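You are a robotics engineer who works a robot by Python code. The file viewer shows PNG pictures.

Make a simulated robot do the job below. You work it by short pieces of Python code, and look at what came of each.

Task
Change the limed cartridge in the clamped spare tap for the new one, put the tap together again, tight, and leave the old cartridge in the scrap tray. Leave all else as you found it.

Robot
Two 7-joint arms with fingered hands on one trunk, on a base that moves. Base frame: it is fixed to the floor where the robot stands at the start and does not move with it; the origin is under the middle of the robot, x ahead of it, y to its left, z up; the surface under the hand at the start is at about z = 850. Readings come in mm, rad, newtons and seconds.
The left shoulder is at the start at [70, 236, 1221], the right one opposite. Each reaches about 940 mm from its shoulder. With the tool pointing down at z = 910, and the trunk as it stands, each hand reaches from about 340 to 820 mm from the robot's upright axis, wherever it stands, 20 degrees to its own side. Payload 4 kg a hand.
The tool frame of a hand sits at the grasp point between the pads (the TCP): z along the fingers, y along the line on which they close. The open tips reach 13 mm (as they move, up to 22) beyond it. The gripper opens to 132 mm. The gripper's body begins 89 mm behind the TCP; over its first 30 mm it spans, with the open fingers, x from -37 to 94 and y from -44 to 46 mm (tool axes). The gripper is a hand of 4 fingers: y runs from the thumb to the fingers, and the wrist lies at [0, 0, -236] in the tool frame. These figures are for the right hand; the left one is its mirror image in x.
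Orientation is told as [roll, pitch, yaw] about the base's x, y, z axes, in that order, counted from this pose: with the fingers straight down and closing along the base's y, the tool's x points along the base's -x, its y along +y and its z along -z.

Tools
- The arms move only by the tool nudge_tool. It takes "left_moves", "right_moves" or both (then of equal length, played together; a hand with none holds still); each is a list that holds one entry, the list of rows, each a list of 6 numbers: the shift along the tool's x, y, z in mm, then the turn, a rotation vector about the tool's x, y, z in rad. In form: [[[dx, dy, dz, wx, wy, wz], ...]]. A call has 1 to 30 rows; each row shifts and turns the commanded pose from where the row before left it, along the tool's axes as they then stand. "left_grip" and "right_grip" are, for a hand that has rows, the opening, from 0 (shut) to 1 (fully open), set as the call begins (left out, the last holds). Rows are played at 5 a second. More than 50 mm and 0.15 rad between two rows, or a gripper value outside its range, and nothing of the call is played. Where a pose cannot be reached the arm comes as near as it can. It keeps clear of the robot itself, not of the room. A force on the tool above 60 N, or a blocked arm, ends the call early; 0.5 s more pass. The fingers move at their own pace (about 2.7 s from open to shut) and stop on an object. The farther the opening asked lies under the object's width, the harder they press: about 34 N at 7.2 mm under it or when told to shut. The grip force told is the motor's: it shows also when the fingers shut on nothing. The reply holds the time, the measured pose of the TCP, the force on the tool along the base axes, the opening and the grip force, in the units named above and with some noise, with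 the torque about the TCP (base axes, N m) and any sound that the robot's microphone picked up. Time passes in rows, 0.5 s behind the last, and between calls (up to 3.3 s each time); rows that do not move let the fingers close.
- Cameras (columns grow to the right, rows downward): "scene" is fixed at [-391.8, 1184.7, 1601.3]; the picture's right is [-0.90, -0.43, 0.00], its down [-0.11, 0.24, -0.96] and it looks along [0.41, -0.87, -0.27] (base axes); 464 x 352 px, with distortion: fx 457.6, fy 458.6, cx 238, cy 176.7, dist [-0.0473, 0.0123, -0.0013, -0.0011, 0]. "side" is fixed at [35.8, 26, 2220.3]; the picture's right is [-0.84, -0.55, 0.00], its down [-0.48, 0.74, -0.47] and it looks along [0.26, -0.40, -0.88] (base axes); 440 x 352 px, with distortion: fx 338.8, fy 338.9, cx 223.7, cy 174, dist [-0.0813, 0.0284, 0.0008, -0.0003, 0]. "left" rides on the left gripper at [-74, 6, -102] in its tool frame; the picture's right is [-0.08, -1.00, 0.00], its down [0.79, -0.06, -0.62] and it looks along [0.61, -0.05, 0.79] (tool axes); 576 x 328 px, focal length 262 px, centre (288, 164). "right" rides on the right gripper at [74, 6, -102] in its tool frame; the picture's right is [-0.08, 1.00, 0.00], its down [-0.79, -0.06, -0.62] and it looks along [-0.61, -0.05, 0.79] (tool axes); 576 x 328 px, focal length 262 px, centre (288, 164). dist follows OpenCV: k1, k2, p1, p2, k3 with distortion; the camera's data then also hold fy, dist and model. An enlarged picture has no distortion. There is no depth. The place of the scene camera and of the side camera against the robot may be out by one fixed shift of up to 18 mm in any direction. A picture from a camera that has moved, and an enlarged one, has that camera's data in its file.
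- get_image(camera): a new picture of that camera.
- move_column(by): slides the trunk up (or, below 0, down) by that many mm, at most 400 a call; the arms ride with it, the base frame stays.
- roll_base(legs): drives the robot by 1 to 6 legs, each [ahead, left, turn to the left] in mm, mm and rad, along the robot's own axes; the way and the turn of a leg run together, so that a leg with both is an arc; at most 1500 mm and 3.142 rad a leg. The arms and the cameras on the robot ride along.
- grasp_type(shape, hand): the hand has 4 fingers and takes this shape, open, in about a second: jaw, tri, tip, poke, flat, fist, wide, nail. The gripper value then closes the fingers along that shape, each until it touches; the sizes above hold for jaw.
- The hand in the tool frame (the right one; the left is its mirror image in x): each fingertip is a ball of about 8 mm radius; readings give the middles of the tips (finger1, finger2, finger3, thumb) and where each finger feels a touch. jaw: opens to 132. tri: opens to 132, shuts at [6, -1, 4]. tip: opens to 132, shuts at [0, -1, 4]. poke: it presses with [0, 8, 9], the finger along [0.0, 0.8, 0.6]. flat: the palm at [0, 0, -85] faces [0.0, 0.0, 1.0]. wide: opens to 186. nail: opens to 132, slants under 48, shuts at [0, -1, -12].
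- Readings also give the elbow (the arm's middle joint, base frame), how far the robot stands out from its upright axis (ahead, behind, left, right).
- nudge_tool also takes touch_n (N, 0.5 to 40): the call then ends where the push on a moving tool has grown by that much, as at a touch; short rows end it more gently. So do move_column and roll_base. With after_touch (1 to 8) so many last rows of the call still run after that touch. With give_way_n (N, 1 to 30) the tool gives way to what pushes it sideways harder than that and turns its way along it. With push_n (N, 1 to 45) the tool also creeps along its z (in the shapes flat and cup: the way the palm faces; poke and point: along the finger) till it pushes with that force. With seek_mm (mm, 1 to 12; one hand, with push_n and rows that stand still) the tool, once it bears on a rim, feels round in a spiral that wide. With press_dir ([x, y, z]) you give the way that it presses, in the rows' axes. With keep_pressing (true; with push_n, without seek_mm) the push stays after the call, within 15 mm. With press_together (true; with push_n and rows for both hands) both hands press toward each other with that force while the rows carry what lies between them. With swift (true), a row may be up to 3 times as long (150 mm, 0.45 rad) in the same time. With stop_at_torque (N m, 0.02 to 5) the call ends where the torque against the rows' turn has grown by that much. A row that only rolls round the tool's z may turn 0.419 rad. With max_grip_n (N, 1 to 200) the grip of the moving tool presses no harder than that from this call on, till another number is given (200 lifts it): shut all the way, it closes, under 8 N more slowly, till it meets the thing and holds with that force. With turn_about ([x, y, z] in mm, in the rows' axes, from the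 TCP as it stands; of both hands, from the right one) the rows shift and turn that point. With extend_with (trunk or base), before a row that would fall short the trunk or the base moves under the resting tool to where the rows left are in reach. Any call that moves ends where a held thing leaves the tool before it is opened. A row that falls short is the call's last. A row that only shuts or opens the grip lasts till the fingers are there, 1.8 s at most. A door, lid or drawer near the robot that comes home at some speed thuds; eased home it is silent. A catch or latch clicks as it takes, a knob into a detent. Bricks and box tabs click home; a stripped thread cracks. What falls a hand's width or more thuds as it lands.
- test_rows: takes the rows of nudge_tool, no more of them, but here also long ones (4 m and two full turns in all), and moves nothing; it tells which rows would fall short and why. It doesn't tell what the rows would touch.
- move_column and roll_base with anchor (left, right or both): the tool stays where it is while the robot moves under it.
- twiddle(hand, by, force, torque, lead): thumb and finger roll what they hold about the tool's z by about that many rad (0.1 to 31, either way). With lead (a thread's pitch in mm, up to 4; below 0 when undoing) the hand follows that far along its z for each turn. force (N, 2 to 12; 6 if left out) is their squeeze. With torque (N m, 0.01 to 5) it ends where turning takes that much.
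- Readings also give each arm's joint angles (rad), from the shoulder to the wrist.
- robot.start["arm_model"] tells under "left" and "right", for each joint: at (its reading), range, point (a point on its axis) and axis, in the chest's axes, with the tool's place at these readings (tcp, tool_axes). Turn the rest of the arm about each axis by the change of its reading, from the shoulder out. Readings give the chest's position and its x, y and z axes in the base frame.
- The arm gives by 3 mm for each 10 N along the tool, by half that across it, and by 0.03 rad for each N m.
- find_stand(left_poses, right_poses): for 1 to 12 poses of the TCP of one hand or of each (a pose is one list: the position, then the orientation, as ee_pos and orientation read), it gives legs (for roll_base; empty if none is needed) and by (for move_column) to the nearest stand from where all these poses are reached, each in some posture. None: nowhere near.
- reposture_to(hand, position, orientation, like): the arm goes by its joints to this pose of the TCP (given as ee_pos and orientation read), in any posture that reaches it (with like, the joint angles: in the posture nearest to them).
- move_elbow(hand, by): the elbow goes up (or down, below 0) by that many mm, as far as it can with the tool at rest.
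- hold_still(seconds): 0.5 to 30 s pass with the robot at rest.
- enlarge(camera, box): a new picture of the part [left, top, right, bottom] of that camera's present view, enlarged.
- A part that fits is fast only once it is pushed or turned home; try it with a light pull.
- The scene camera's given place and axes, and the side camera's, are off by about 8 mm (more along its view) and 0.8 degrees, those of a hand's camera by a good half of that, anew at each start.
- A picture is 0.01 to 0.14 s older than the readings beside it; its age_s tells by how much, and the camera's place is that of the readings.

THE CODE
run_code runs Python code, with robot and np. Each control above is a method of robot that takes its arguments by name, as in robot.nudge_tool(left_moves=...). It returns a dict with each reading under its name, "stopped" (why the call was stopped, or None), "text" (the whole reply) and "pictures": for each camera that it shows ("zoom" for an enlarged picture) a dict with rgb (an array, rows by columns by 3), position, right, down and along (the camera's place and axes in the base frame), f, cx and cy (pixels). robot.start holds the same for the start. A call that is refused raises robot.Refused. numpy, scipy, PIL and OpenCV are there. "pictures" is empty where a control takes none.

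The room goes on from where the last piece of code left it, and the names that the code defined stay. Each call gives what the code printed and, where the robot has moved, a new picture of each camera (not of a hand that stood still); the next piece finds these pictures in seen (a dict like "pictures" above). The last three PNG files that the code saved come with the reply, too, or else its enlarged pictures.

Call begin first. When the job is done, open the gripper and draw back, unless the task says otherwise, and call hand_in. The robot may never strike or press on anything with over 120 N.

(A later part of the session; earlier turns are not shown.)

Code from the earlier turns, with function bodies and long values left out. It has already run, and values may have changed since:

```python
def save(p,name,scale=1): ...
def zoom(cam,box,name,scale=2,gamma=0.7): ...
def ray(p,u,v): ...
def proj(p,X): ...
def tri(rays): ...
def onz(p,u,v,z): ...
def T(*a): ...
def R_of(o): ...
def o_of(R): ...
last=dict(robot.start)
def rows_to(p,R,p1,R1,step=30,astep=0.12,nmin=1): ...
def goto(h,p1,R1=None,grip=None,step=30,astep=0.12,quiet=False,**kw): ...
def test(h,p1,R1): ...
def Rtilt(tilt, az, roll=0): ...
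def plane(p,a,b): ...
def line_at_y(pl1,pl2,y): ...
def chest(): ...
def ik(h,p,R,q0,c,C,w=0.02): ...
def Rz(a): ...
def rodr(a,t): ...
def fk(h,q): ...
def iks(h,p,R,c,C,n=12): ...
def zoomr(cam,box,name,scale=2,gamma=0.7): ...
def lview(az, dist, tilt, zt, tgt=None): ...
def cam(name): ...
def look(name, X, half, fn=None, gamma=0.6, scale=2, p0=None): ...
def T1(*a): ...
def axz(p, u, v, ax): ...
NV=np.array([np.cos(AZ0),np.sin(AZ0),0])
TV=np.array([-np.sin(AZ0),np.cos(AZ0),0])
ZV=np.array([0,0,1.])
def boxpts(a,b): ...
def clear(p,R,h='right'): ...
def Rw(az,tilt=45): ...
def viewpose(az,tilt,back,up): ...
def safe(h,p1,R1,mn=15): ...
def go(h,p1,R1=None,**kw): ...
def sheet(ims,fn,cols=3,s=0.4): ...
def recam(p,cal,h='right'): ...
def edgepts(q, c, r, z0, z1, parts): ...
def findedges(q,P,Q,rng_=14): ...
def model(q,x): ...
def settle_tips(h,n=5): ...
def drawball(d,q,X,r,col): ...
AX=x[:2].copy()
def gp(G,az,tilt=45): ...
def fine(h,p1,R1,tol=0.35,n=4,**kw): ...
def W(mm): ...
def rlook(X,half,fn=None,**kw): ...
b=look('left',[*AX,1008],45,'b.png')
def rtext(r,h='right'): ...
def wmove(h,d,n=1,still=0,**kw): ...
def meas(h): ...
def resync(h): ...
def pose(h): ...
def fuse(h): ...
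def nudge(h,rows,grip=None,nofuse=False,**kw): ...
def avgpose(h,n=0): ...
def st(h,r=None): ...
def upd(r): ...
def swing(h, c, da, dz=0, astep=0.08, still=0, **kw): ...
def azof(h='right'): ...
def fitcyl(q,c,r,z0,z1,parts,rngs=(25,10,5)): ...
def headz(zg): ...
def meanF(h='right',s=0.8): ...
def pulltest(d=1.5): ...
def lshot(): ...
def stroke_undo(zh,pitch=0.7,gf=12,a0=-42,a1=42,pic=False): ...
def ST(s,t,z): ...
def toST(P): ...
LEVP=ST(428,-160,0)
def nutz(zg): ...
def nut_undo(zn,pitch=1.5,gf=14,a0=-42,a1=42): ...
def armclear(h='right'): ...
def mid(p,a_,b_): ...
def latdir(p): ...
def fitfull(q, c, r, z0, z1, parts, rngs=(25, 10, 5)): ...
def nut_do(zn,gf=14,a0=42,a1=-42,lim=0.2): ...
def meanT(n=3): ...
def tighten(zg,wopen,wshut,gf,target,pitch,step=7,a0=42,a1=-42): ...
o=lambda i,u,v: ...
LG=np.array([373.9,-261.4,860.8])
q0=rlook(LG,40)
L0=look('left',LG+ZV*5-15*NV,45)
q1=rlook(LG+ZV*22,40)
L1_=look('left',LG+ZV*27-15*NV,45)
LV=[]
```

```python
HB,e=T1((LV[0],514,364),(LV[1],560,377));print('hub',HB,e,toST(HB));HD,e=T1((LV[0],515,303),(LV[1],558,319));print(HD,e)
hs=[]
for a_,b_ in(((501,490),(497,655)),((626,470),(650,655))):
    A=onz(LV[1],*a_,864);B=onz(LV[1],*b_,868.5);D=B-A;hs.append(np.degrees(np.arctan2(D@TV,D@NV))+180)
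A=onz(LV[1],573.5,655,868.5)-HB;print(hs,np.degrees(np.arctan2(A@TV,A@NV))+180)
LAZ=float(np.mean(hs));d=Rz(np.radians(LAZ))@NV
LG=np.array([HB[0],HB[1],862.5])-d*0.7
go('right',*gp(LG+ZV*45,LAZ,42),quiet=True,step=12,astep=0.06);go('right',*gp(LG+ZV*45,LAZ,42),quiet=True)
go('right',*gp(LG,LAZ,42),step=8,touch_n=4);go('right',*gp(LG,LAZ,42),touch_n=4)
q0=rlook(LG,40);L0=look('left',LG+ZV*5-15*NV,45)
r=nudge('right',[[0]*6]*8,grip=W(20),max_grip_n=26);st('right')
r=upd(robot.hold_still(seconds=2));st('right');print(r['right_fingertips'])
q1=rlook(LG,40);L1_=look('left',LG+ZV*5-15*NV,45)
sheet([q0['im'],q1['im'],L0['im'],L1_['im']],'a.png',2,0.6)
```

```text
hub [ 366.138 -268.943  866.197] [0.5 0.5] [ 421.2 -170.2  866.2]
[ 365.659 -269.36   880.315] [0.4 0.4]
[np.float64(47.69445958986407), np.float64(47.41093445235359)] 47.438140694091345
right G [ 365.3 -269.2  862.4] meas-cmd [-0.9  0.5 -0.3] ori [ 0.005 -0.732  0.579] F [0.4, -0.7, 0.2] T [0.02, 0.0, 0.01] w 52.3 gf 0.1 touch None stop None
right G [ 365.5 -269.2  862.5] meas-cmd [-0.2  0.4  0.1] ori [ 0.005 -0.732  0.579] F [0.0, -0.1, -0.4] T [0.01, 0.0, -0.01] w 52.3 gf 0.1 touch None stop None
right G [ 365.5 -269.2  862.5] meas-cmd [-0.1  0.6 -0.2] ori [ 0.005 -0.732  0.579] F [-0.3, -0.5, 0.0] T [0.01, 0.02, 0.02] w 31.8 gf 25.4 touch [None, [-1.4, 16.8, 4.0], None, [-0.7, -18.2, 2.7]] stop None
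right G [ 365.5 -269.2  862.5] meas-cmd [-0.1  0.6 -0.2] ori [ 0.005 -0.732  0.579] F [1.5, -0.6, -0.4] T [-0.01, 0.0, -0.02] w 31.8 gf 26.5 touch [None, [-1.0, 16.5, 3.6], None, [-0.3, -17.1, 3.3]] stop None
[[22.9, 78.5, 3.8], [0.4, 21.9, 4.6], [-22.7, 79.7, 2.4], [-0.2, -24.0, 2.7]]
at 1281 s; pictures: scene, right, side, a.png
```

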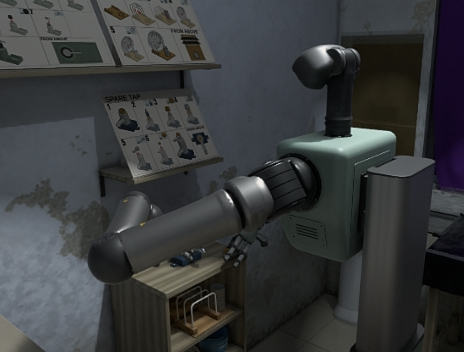

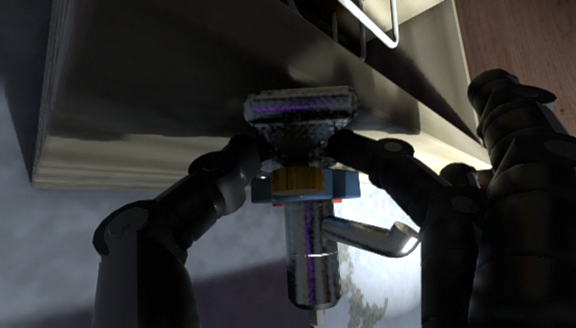

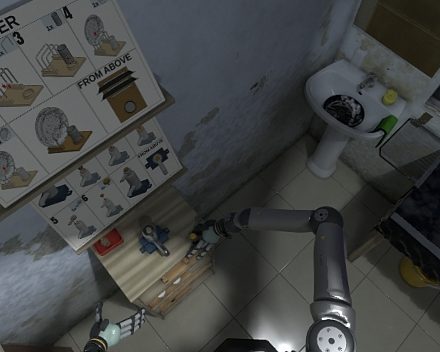

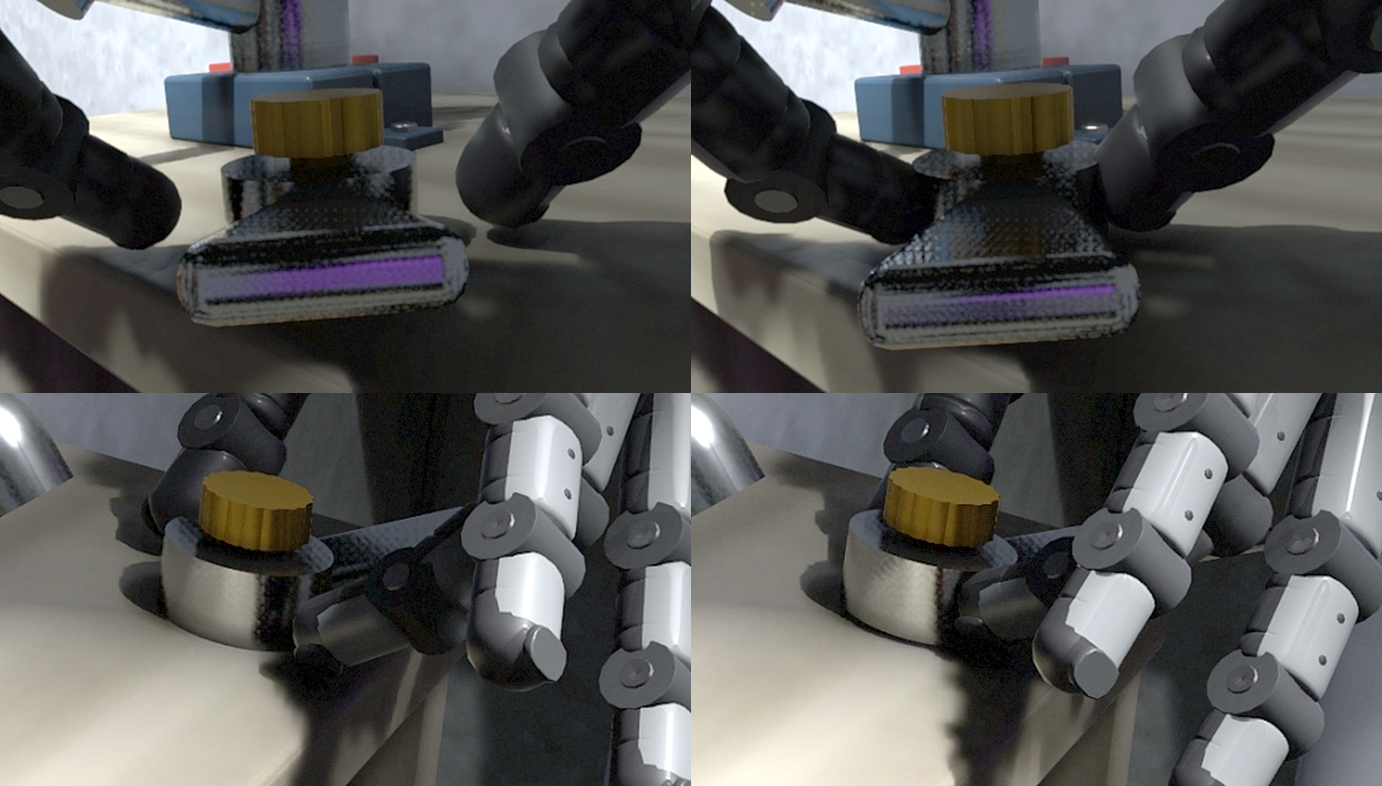

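```python
wmove('right',[0,0,8],n=4);st('right')
q0=rlook(LG+ZV*8,40);L0=look('left',LG+ZV*13-15*NV,45)
upd(robot.hold_still(seconds=6));st('right')
q1=rlook(LG+ZV*8,40);L1_=look('left',LG+ZV*13-15*NV,45)
sheet([q0['im'],q1['im'],L0['im'],L1_['im']],'a.png',2,0.6)
```

```text
right G [ 365.6 -269.2  870.6] meas-cmd [0.4 0.3 0.2] ori [ 0.004 -0.732  0.579] F [0.0, 0.0, -1.2] T [0.0, 0.01, -0.01] w 31.8 gf 25.8 touch [None, [-1.1, 16.8, 4.6], None, [-0.4, -17.6, 2.9]] stop None
right G [ 365.6 -269.2  870.6] meas-cmd [0.4 0.4 0. ] ori [ 0.005 -0.732  0.579] F [-0.9, 0.4, -1.6] T [-0.02, -0.01, 0.0] w 31.8 gf 26.2 touch [None, [-0.9, 16.5, 4.3], None, [-0.9, -18.1, 2.9]] stop None
at 1289 s; pictures: scene, right, side, a.png
```

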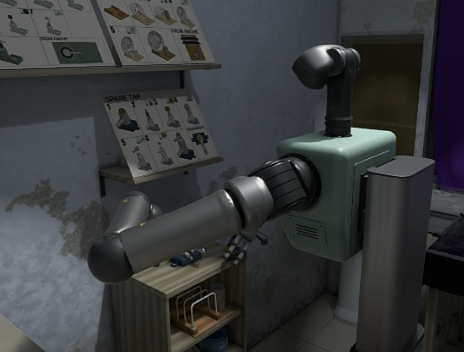

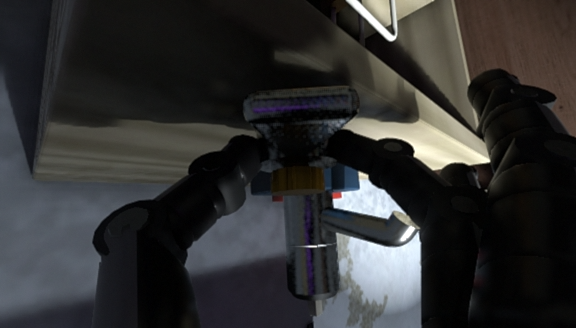

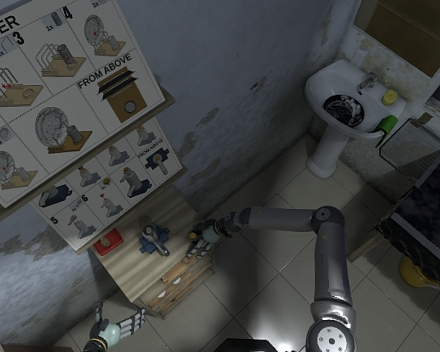

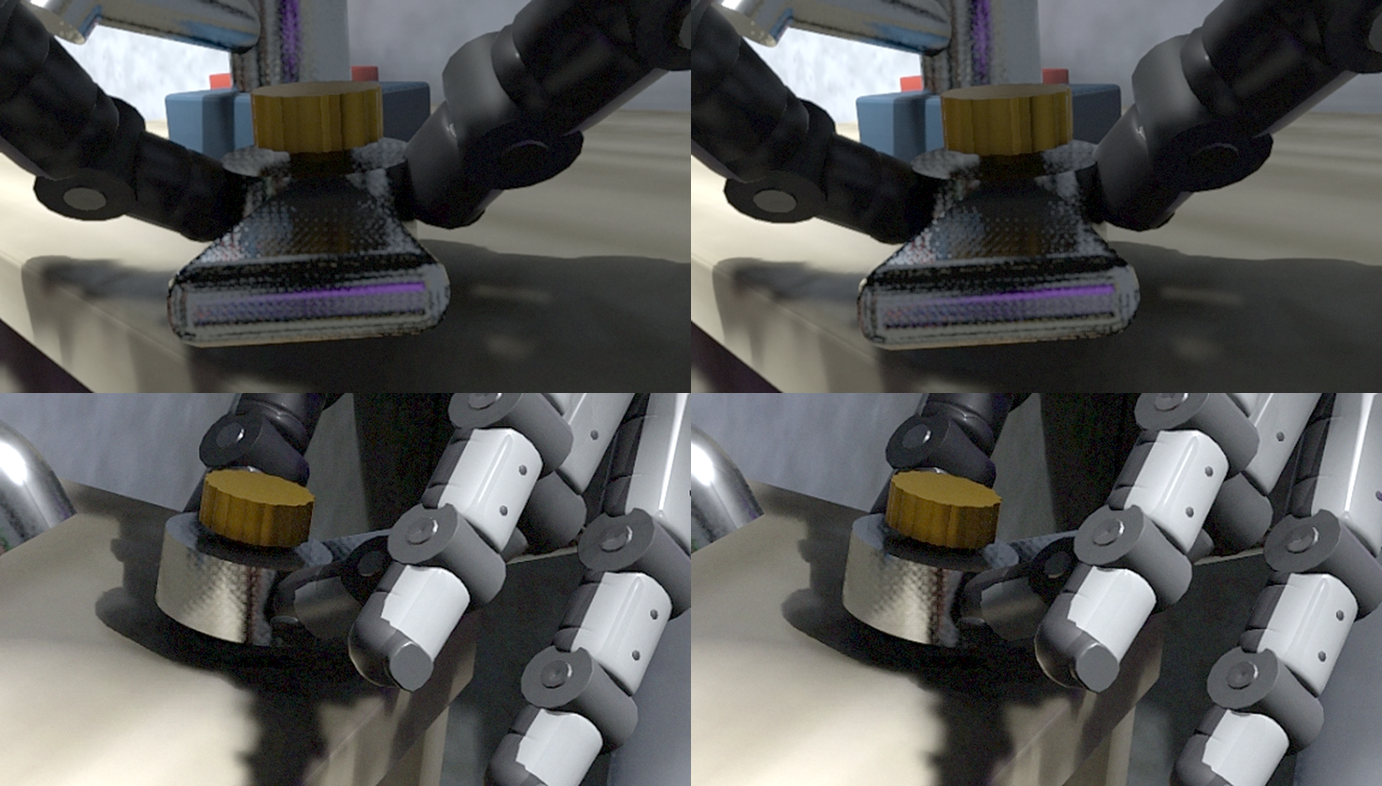

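```python
wmove('right',[0,0,110],n=12);
go('right',*gp(ST(470,-110,1022),22,40),step=10,astep=0.05,quiet=True)
TG=np.array([*AX,1019])-NV*3
go('right',*gp(TG,-0.7,40),step=8,astep=0.05,touch_n=3);go('right',*gp(TG,-0.7,40))
q=rlook([*AX,998],48,'a.png');L=look('left',np.array([*AX,1003])-NV*18,45,'b.png')
```

```text
right G [ 494.5 -173.1 1018.8] meas-cmd [ 0.1 -0.6 -0.3] ori [ 0.003 -0.696 -0.263] F [-1.0, 0.0, -2.4] T [0.03, -0.05, 0.01] w 31.5 gf 25.9 touch [None, [-0.9, 16.4, 4.0], None, [-1.1, -17.7, 2.6]] stop None
right G [ 494.8 -172.4 1019. ] meas-cmd [ 0.9  1.  -0. ] ori [ 0.003 -0.695 -0.264] F [0.0, 0.7, -0.9] T [0.0, 0.08, 0.0] w 31.5 gf 26.8 touch [None, [-0.4, 16.8, 4.0], None, [-1.3, -18.5, 2.7]] stop None
at 1299 s; pictures: scene, right, side, a.png, b.png
```

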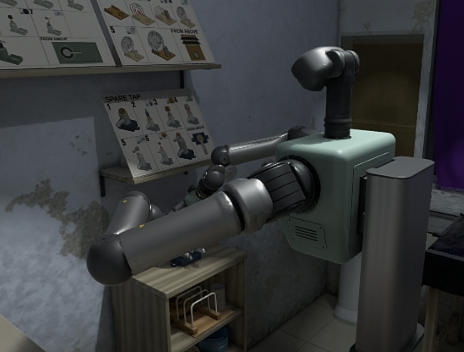

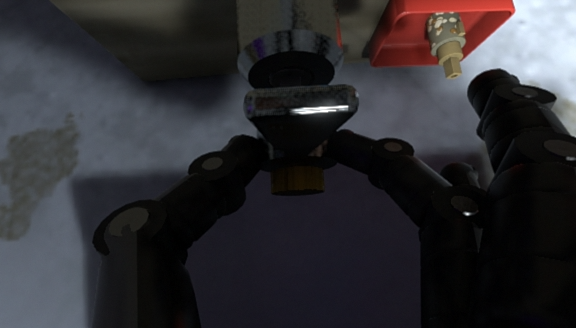

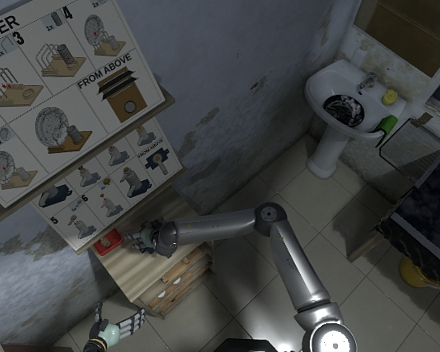

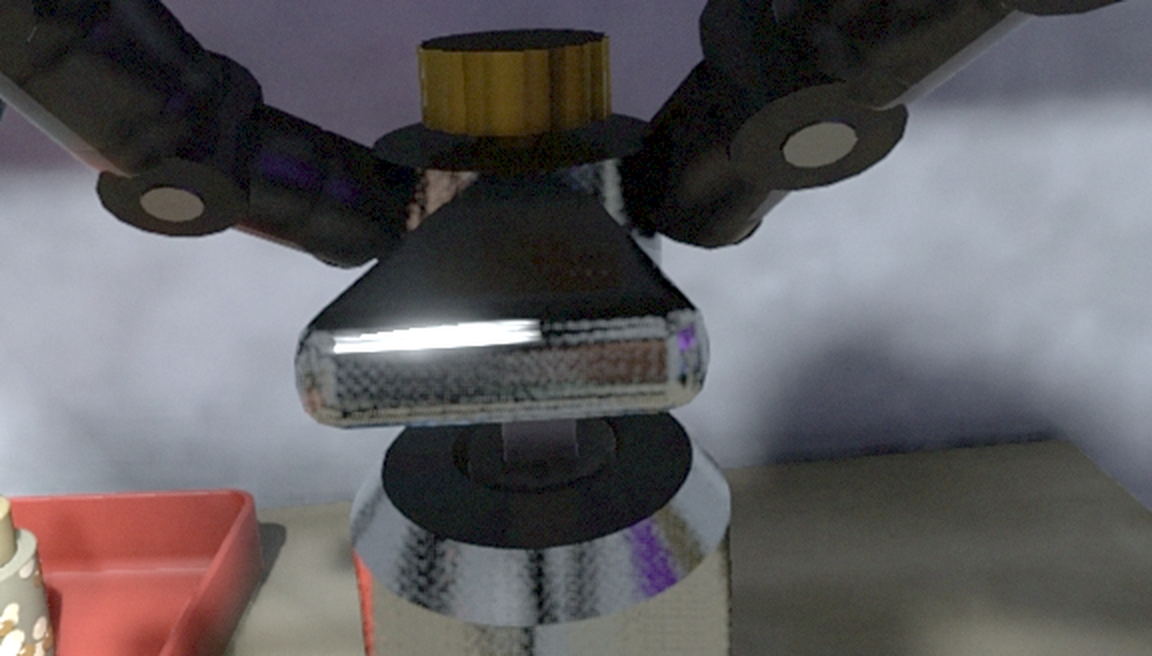

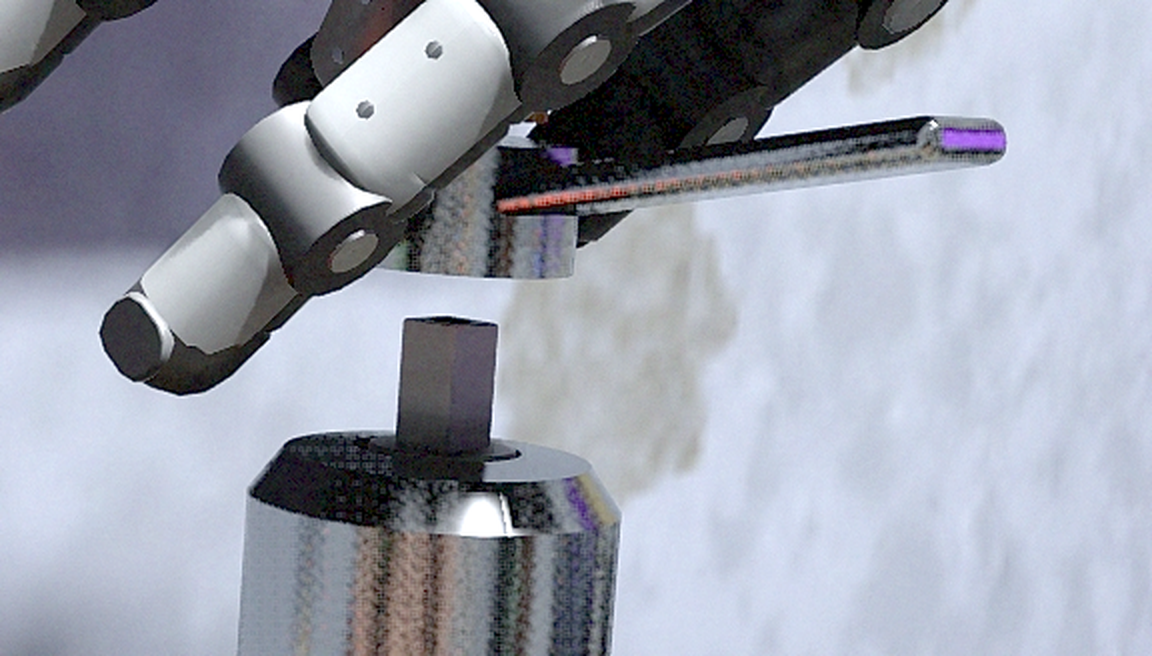

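```python
rt=mid(b,(408,440),(681,460));print('tight hub',rt,'stem',mid(b,(494,468),(590,472)))
sL=mid(L,(403,319),(497,324));hL=axz(L,573,272,AX);print(sL,hL,hL[0]+rt[1])
hR=mid(q,(374,147),(652,124));sR=mid(q,(503,460),(578,457));print(hR,sR,axz(q,661,265,AX),mid(q,(419,48),(608,38)))
tipw=onz(q,502,365,1020);print(toST(tipw))
dxy=np.linalg.solve(np.array([latdir(q),latdir(L)]),[sR[0]-(hR[0]+axz(q,661,265,AX)[0]+hR[1])/2,sL[0]-(hL[0]+rt[1])]);print(dxy)
wmove('right',[*dxy,0],nofuse=True)
r=wmove('right',[0,0,-12],n=12,touch_n=2,nofuse=True);st('right');print(meanF())
q=rlook([*AX,998],48,'a.png');L=look('left',np.array([*AX,1000])-NV*18,45,'b.png')
```

```text
tight hub [  3.115  18.835 990.2  ] stem [  3.305   6.625 987.31 ]
[   2.065    6.635 1001.495] (-14.76, 1009.6) 4.075000000000001
[   0.58   18.31 1027.17] [ -1.06   5.4  979.03] (-18.65, 1008.4) [  -0.015   12.245 1039.005]
[ 470.3  -42.  1020. ]
[-1.885 -0.701]
right G [ 493.6 -172.6 1010. ] meas-cmd [0. 0. 0.] ori [ 0.005 -0.695 -0.264] F [-0.7, 0.2, -2.3] T [0.0, 0.03, 0.0] w 31.5 gf 26.5 touch [None, [-0.8, 16.4, 3.8], None, [-0.8, -17.5, 2.4]] stop stopped in row 12 (right hand): the force on the tool changed by as much as was asked; the commanded pose now lies on the row's line, as far along as the tool got
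[-1.34  0.44 -2.  ]
at 1303 s; pictures: scene, right, side, a.png, b.png
```

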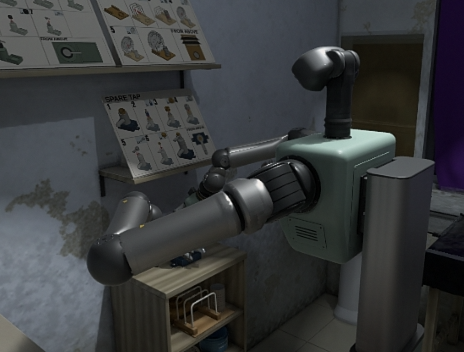

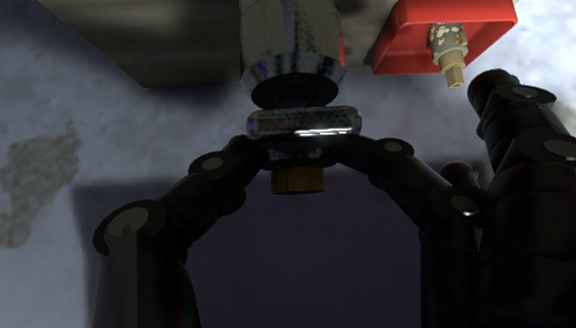

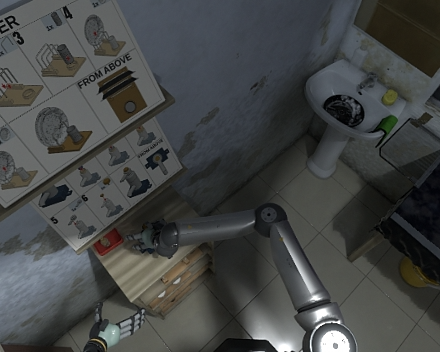

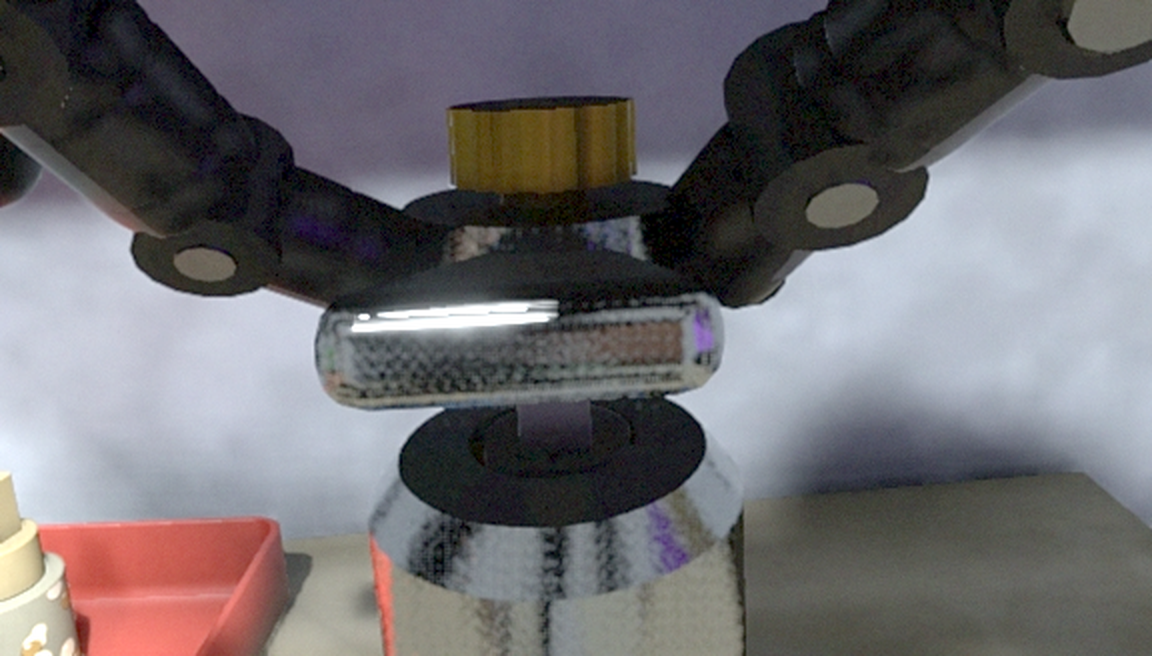

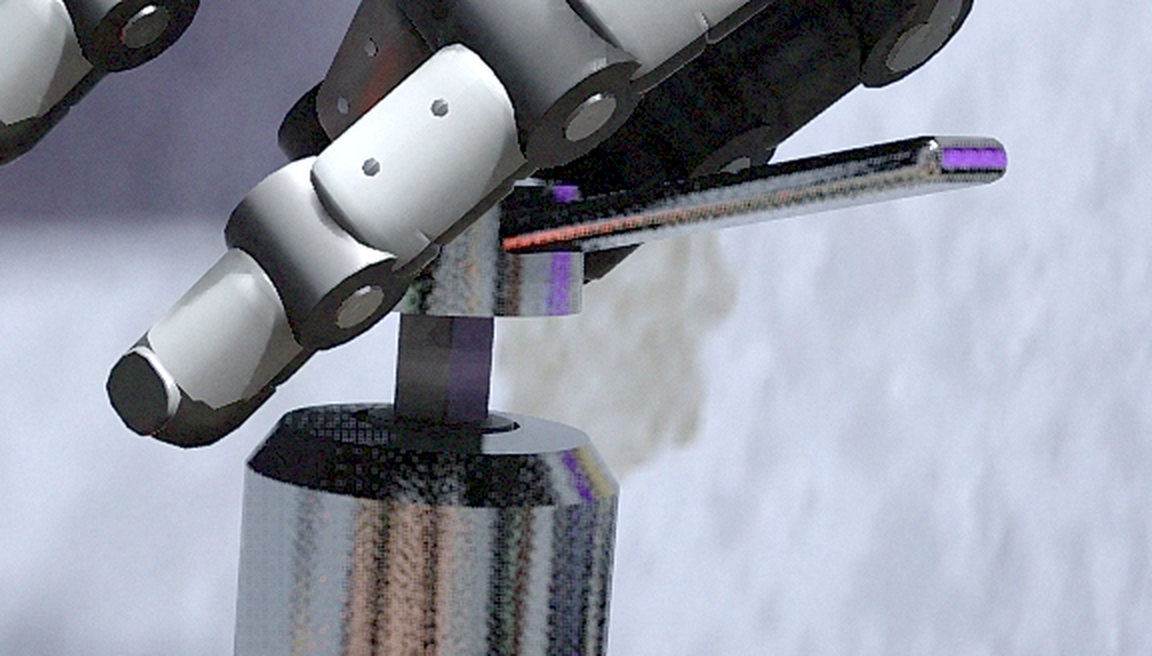

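```python
wmove('right',-NV*0.7,nofuse=True)
r=wmove('right',[0,0,-15],n=15,touch_n=3.5,nofuse=True);st('right');print(meanF())
q=rlook([*AX,998],48,'a.png');L=look('left',np.array([*AX,1000])-NV*18,45,'b.png')
```

```text
right G [ 493.2 -172.4  997.2] meas-cmd [0. 0. 0.] ori [ 0.003 -0.696 -0.264] F [-2.2, -0.2, 0.4] T [-0.05, 0.0, 0.0] w 31.2 gf 26.3 touch [None, [-0.7, 16.8, 3.8], None, [-1.4, -17.1, 2.5]] stop stopped in row 15 (right hand): the force on the tool changed by as much as was asked; the commanded pose now lies on the row's line, as far along as the tool got
[-1.48  0.34  0.16]
at 1308 s; pictures: scene, right, side, a.png, b.png
```

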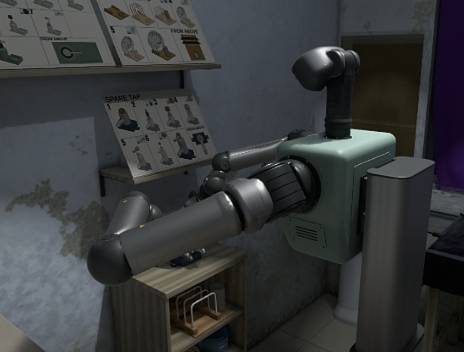

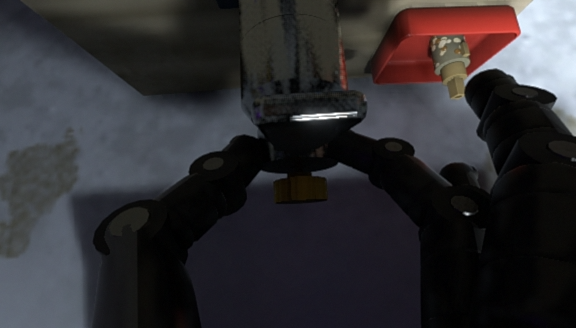

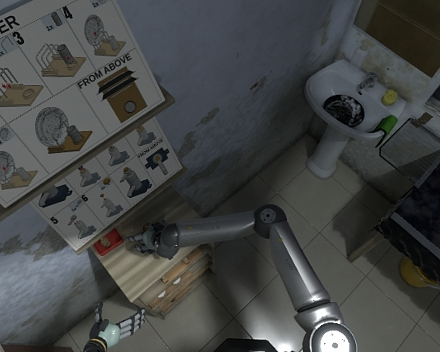

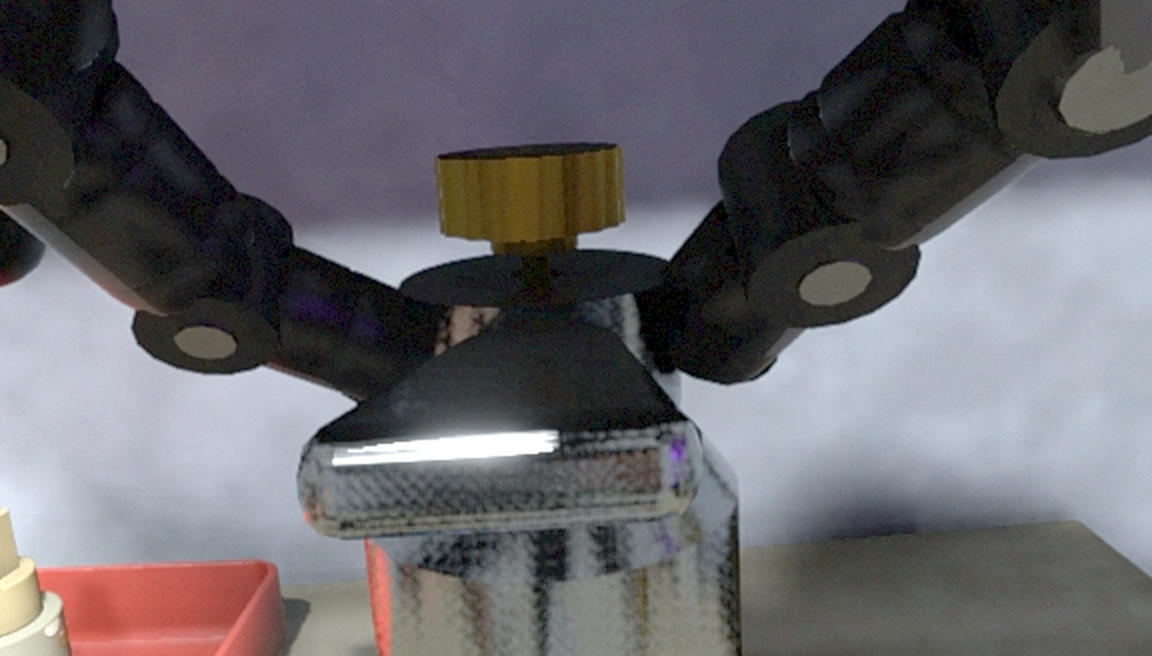

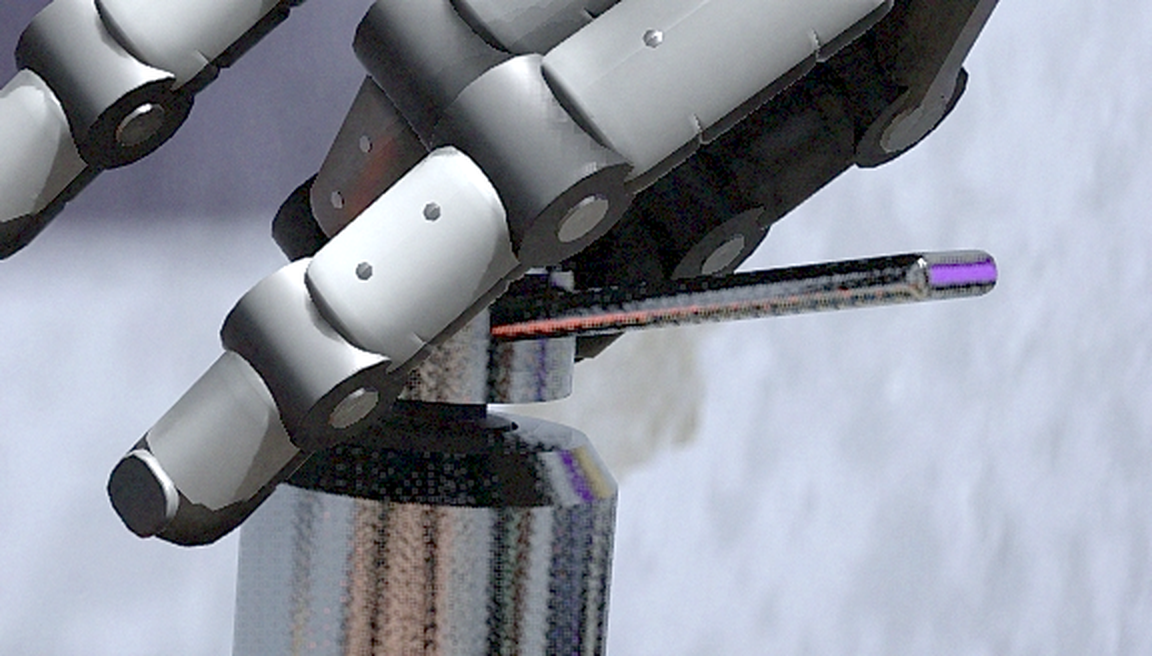

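```python
wmove('right',[0,0,-2.5],n=2,nofuse=True);print(meanF(),last['right_ee_pos']);wmove('right',[0,0,2],nofuse=True)
nudge('right',[[0]*6]*3,grip=W(52));resync('right')
wmove('right',[0,0,22],n=4,touch_n=4)
nudge('right',[[0]*6]*2,grip=W(37))
go('right',*gp([*AX,1019],-15,45),quiet=True,astep=0.06);go('right',*gp([*AX,1018],-30,45),quiet=True);go('right',*gp([*AX,1017.5],-42,45))
q=rlook([*AX,1005],32,'a.png');L=look('left',[*AX,1003],32,'b.png',gamma=0.7)
```

```text
[-1.97 -0.37  4.3 ] [490.5, -171.2, 1000.2]
right G [ 497.4 -173.1 1018.1] meas-cmd [0.4 1.2 1.8] ori [-0.003 -0.784 -0.982] F [-0.7, -0.5, 0.2] T [-0.01, 0.04, 0.0] w 36.9 gf 0.2 touch None stop None
at 1318 s; pictures: scene, right, side, a.png, b.png
```

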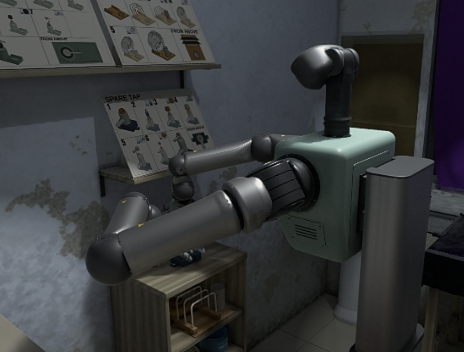

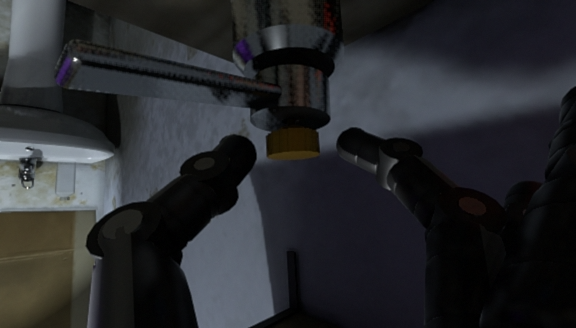

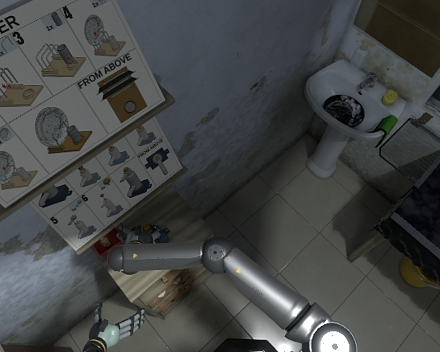

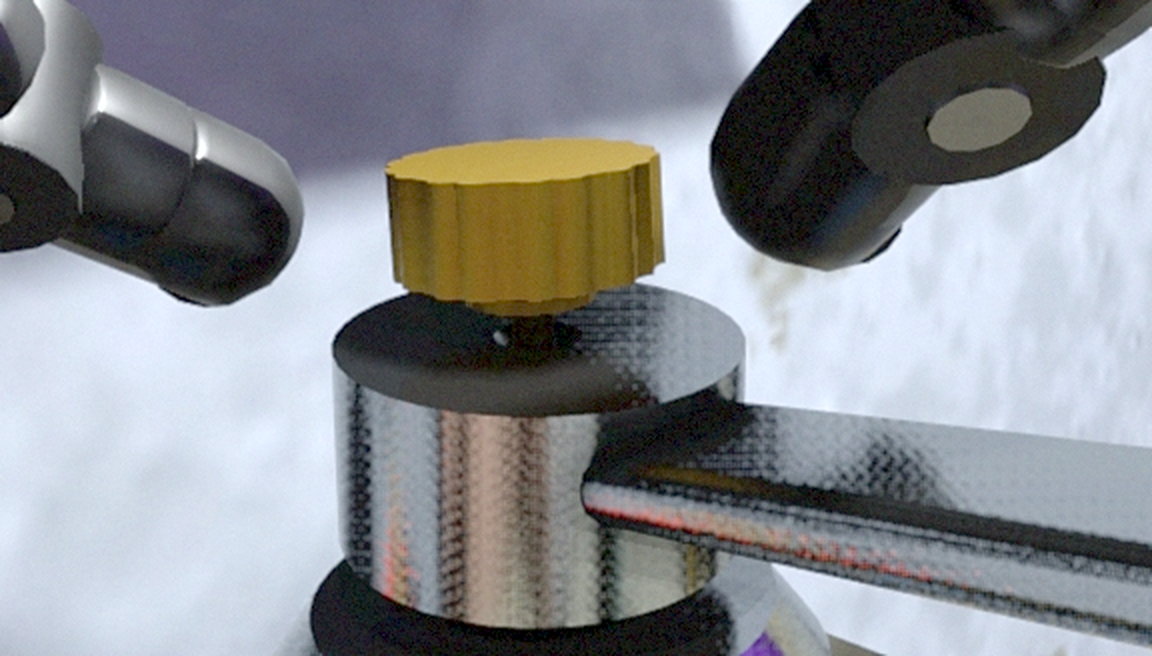

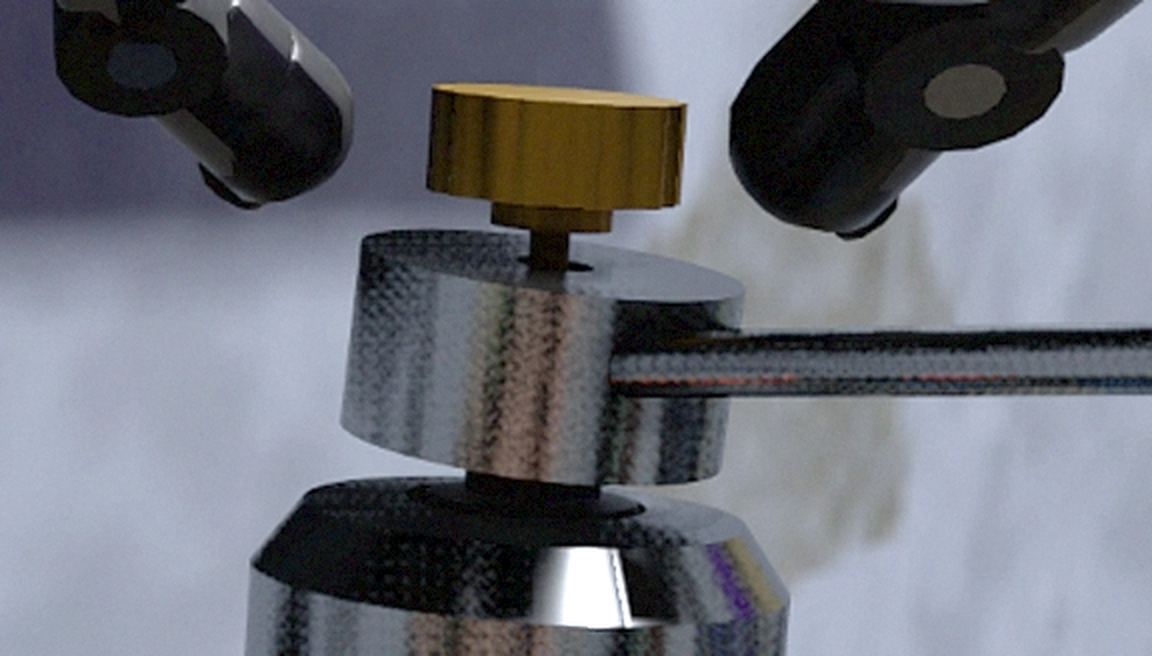

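```python
def hz(zg):
    q=rlook([*AX,1012],30);y,e=fitcyl(q,AX,12.5,zg-7,zg,['side','back'],(20,8,4));return zg+y[1],y[0],e,q
A=hz(1020);print(A[:3])
swing('right',AX,np.radians(42),astep=0.1,still=1);B0=hz(1020);print(B0[:3])
swing('right',AX,np.radians(42),astep=0.1,still=1);B=hz(1020);print(B[:3])
off=np.linalg.lstsq(np.array([latdir(k[3]) for k in(A,B0,B)]),[k[1] for k in(A,B0,B)],rcond=None)[0];print(off)
AXS=AX+0.6*off
go('right',*gp([*AXS,1017.6],42,45),quiet=True)
r=nudge('right',[[0]*6]*6,grip=W(14),max_grip_n=12);st('right')
wmove('right',[0,0,-1.5],nofuse=True);print(meanF())
for i in range(4):
    r=swing('right',AXS,np.radians(-21),dz=-0.7*21/360,astep=0.06,nofuse=True,stop_at_torque=0.15);print(round(azof(),1),r['right_force'],r['right_ft_torque'],r['right_width'],r['stopped'])
    if r['stopped']:break
wmove('right',[0,0,1.5],nofuse=True);print('pull',pulltest(2.5))
nudge('right',[[0]*6]*3,grip=W(35));sin_=84
L=look('left',[*AX,1003],32,'b.png',gamma=0.7);print(hz(1020)[:3])
```

```text
(np.float64(1021.1000547807248), np.float64(-1.4735664527722285), np.float64(0.7492356381655152))
(np.float64(1021.0747501877594), np.float64(0.6197001500057933), np.float64(0.9157632225691457))
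(np.float64(1018.7366047580826), np.float64(1.219826918107211), np.float64(0.7496394152100936))
[-1.891  0.711]
right G [ 496.3 -172.9 1017.4] meas-cmd [ 0.   1.  -0.6] ori [ 0.    -0.782  0.481] F [0.0, 1.9, 0.9] T [0.02, 0.02, 0.03] w 21.0 gf 11.7 touch [None, [0.1, 12.5, 5.4], None, [-1.0, -13.7, 4.2]] stop None
[0.18 1.92 1.26]
20.9 [-0.8, 1.6, 2.4] [-0.02, -0.01, 0.02] 20.5 None
-0.1 [-1.4, 2.2, 1.0] [0.01, 0.05, 0.02] 20.7 None
-21.1 [-0.2, 0.9, 2.7] [0.04, 0.03, 0.06] 20.6 None
-42.1 [-0.9, 1.7, 3.7] [0.04, -0.04, 0.01] 20.1 None
pull [-0.1  0.  -3.2]
(np.float64(1018.8056257634961), np.float64(-0.6545082603202019), np.float64(1.3606356067702094))
at 1338 s; pictures: scene, side, b.png
```

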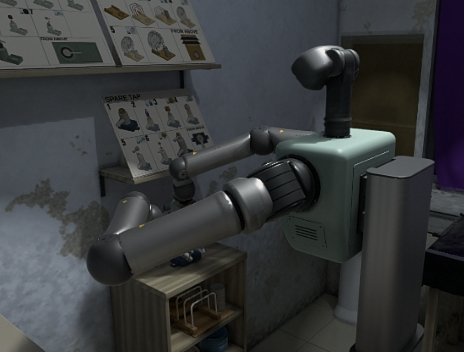

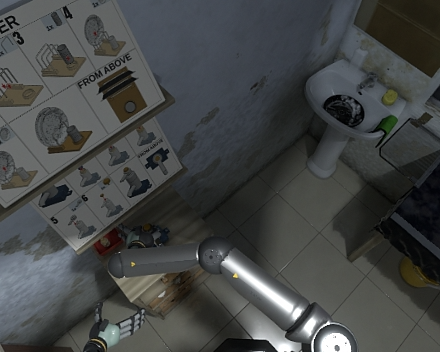

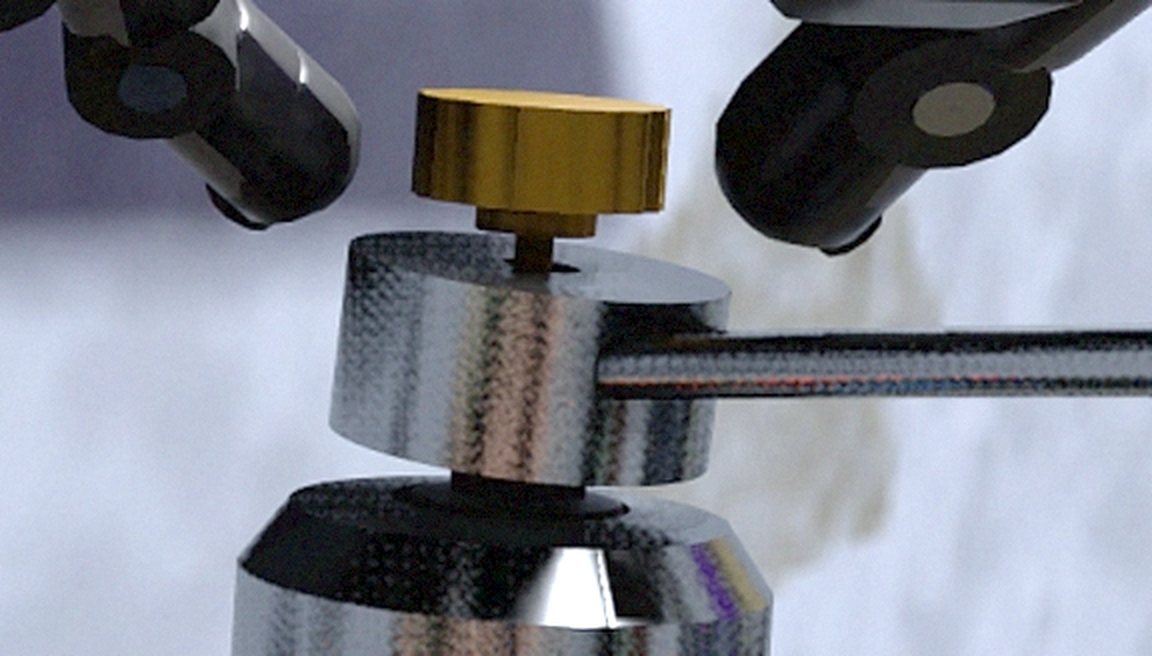

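```python
AXS=AX+[-0.7,0.8]
def screw_do(gf=12,a0=42,a1=-42,lim=0.14):
    zh=1020.2-0.7*sin_/360
    swing('right',AXS,np.radians(a0-azof()),astep=0.13,still=1)
    go('right',*gp([*AXS,max(zh-2.3,1016.2)],a0),quiet=True)
    r=nudge('right',[[0]*6]*5,grip=W(14),max_grip_n=gf);o1=(r['right_force'],r['right_width'],r['right_grasp_force'])
    r=swing('right',AXS,np.radians(a1-a0),dz=0.7*(a1-a0)/360,astep=0.08,nofuse=True,stop_at_torque=lim)
    print(sin_,*o1,'|',round(azof()),r['right_force'],r['right_ft_torque'],r['right_width'],r['stopped'])
    stp=r['stopped']
    nudge('right',[[0]*6]*2,grip=W(35))
    return stp
ims=[]
for i in range(12):
    stp=screw_do()
    if stp:break
    sin_+=84
    if i%3==2:ims.append(look('left',[*AX,1003],28,gamma=0.7)['im'])
if ims:sheet(ims,'a.png',2,0.6)
```

```text
84 [1.4, -0.4, 0.2] 21.9 12.1 | -42 [-2.3, -3.6, 0.9] [-0.01, -0.02, -0.02] 21.9 None
168 [1.6, -0.6, 0.1] 21.0 11.9 | -42 [2.1, -4.6, 0.2] [0.01, 0.01, 0.03] 21.0 None
252 [1.5, -0.8, -0.3] 21.2 12.0 | -42 [-1.7, -0.6, -0.4] [0.0, -0.01, 0.0] 20.4 None
336 [0.5, 0.8, -0.1] 20.8 12.1 | -42 [0.4, 1.1, 2.6] [-0.03, -0.03, 0.05] 20.9 None
420 [1.2, -0.2, 0.7] 23.2 11.9 | -42 [1.6, 1.7, -0.1] [0.0, -0.04, 0.02] 23.1 None
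504 [0.3, -1.7, 1.1] 20.6 11.9 | -42 [0.1, -1.2, 0.0] [0.06, 0.04, -0.03] 20.3 None
588 [2.3, 0.0, -0.2] 21.2 12.0 | -42 [1.5, 1.8, -0.3] [0.01, 0.0, 0.02] 20.4 None
672 [0.5, -0.7, 0.6] 20.7 11.7 | -42 [-1.1, 0.4, 0.3] [-0.01, 0.0, -0.01] 20.8 None
756 [1.2, -0.3, 0.8] 20.4 11.3 | -42 [0.5, -1.6, 0.8] [0.0, -0.05, -0.01] 20.9 None
840 [-0.5, -2.5, 0.3] 22.5 12.1 | -42 [2.0, 1.3, 1.2] [0.04, -0.03, 0.04] 21.2 None
924 [0.4, 0.6, 0.1] 23.9 11.7 | -42 [0.6, 0.3, -0.4] [0.04, 0.0, 0.02] 23.1 None
1008 [2.6, -0.3, -0.4] 21.0 11.8 | -42 [3.8, -1.3, 0.4] [0.02, -0.02, 0.01] 21.1 None
at 1502 s; pictures: scene, side, a.png
```

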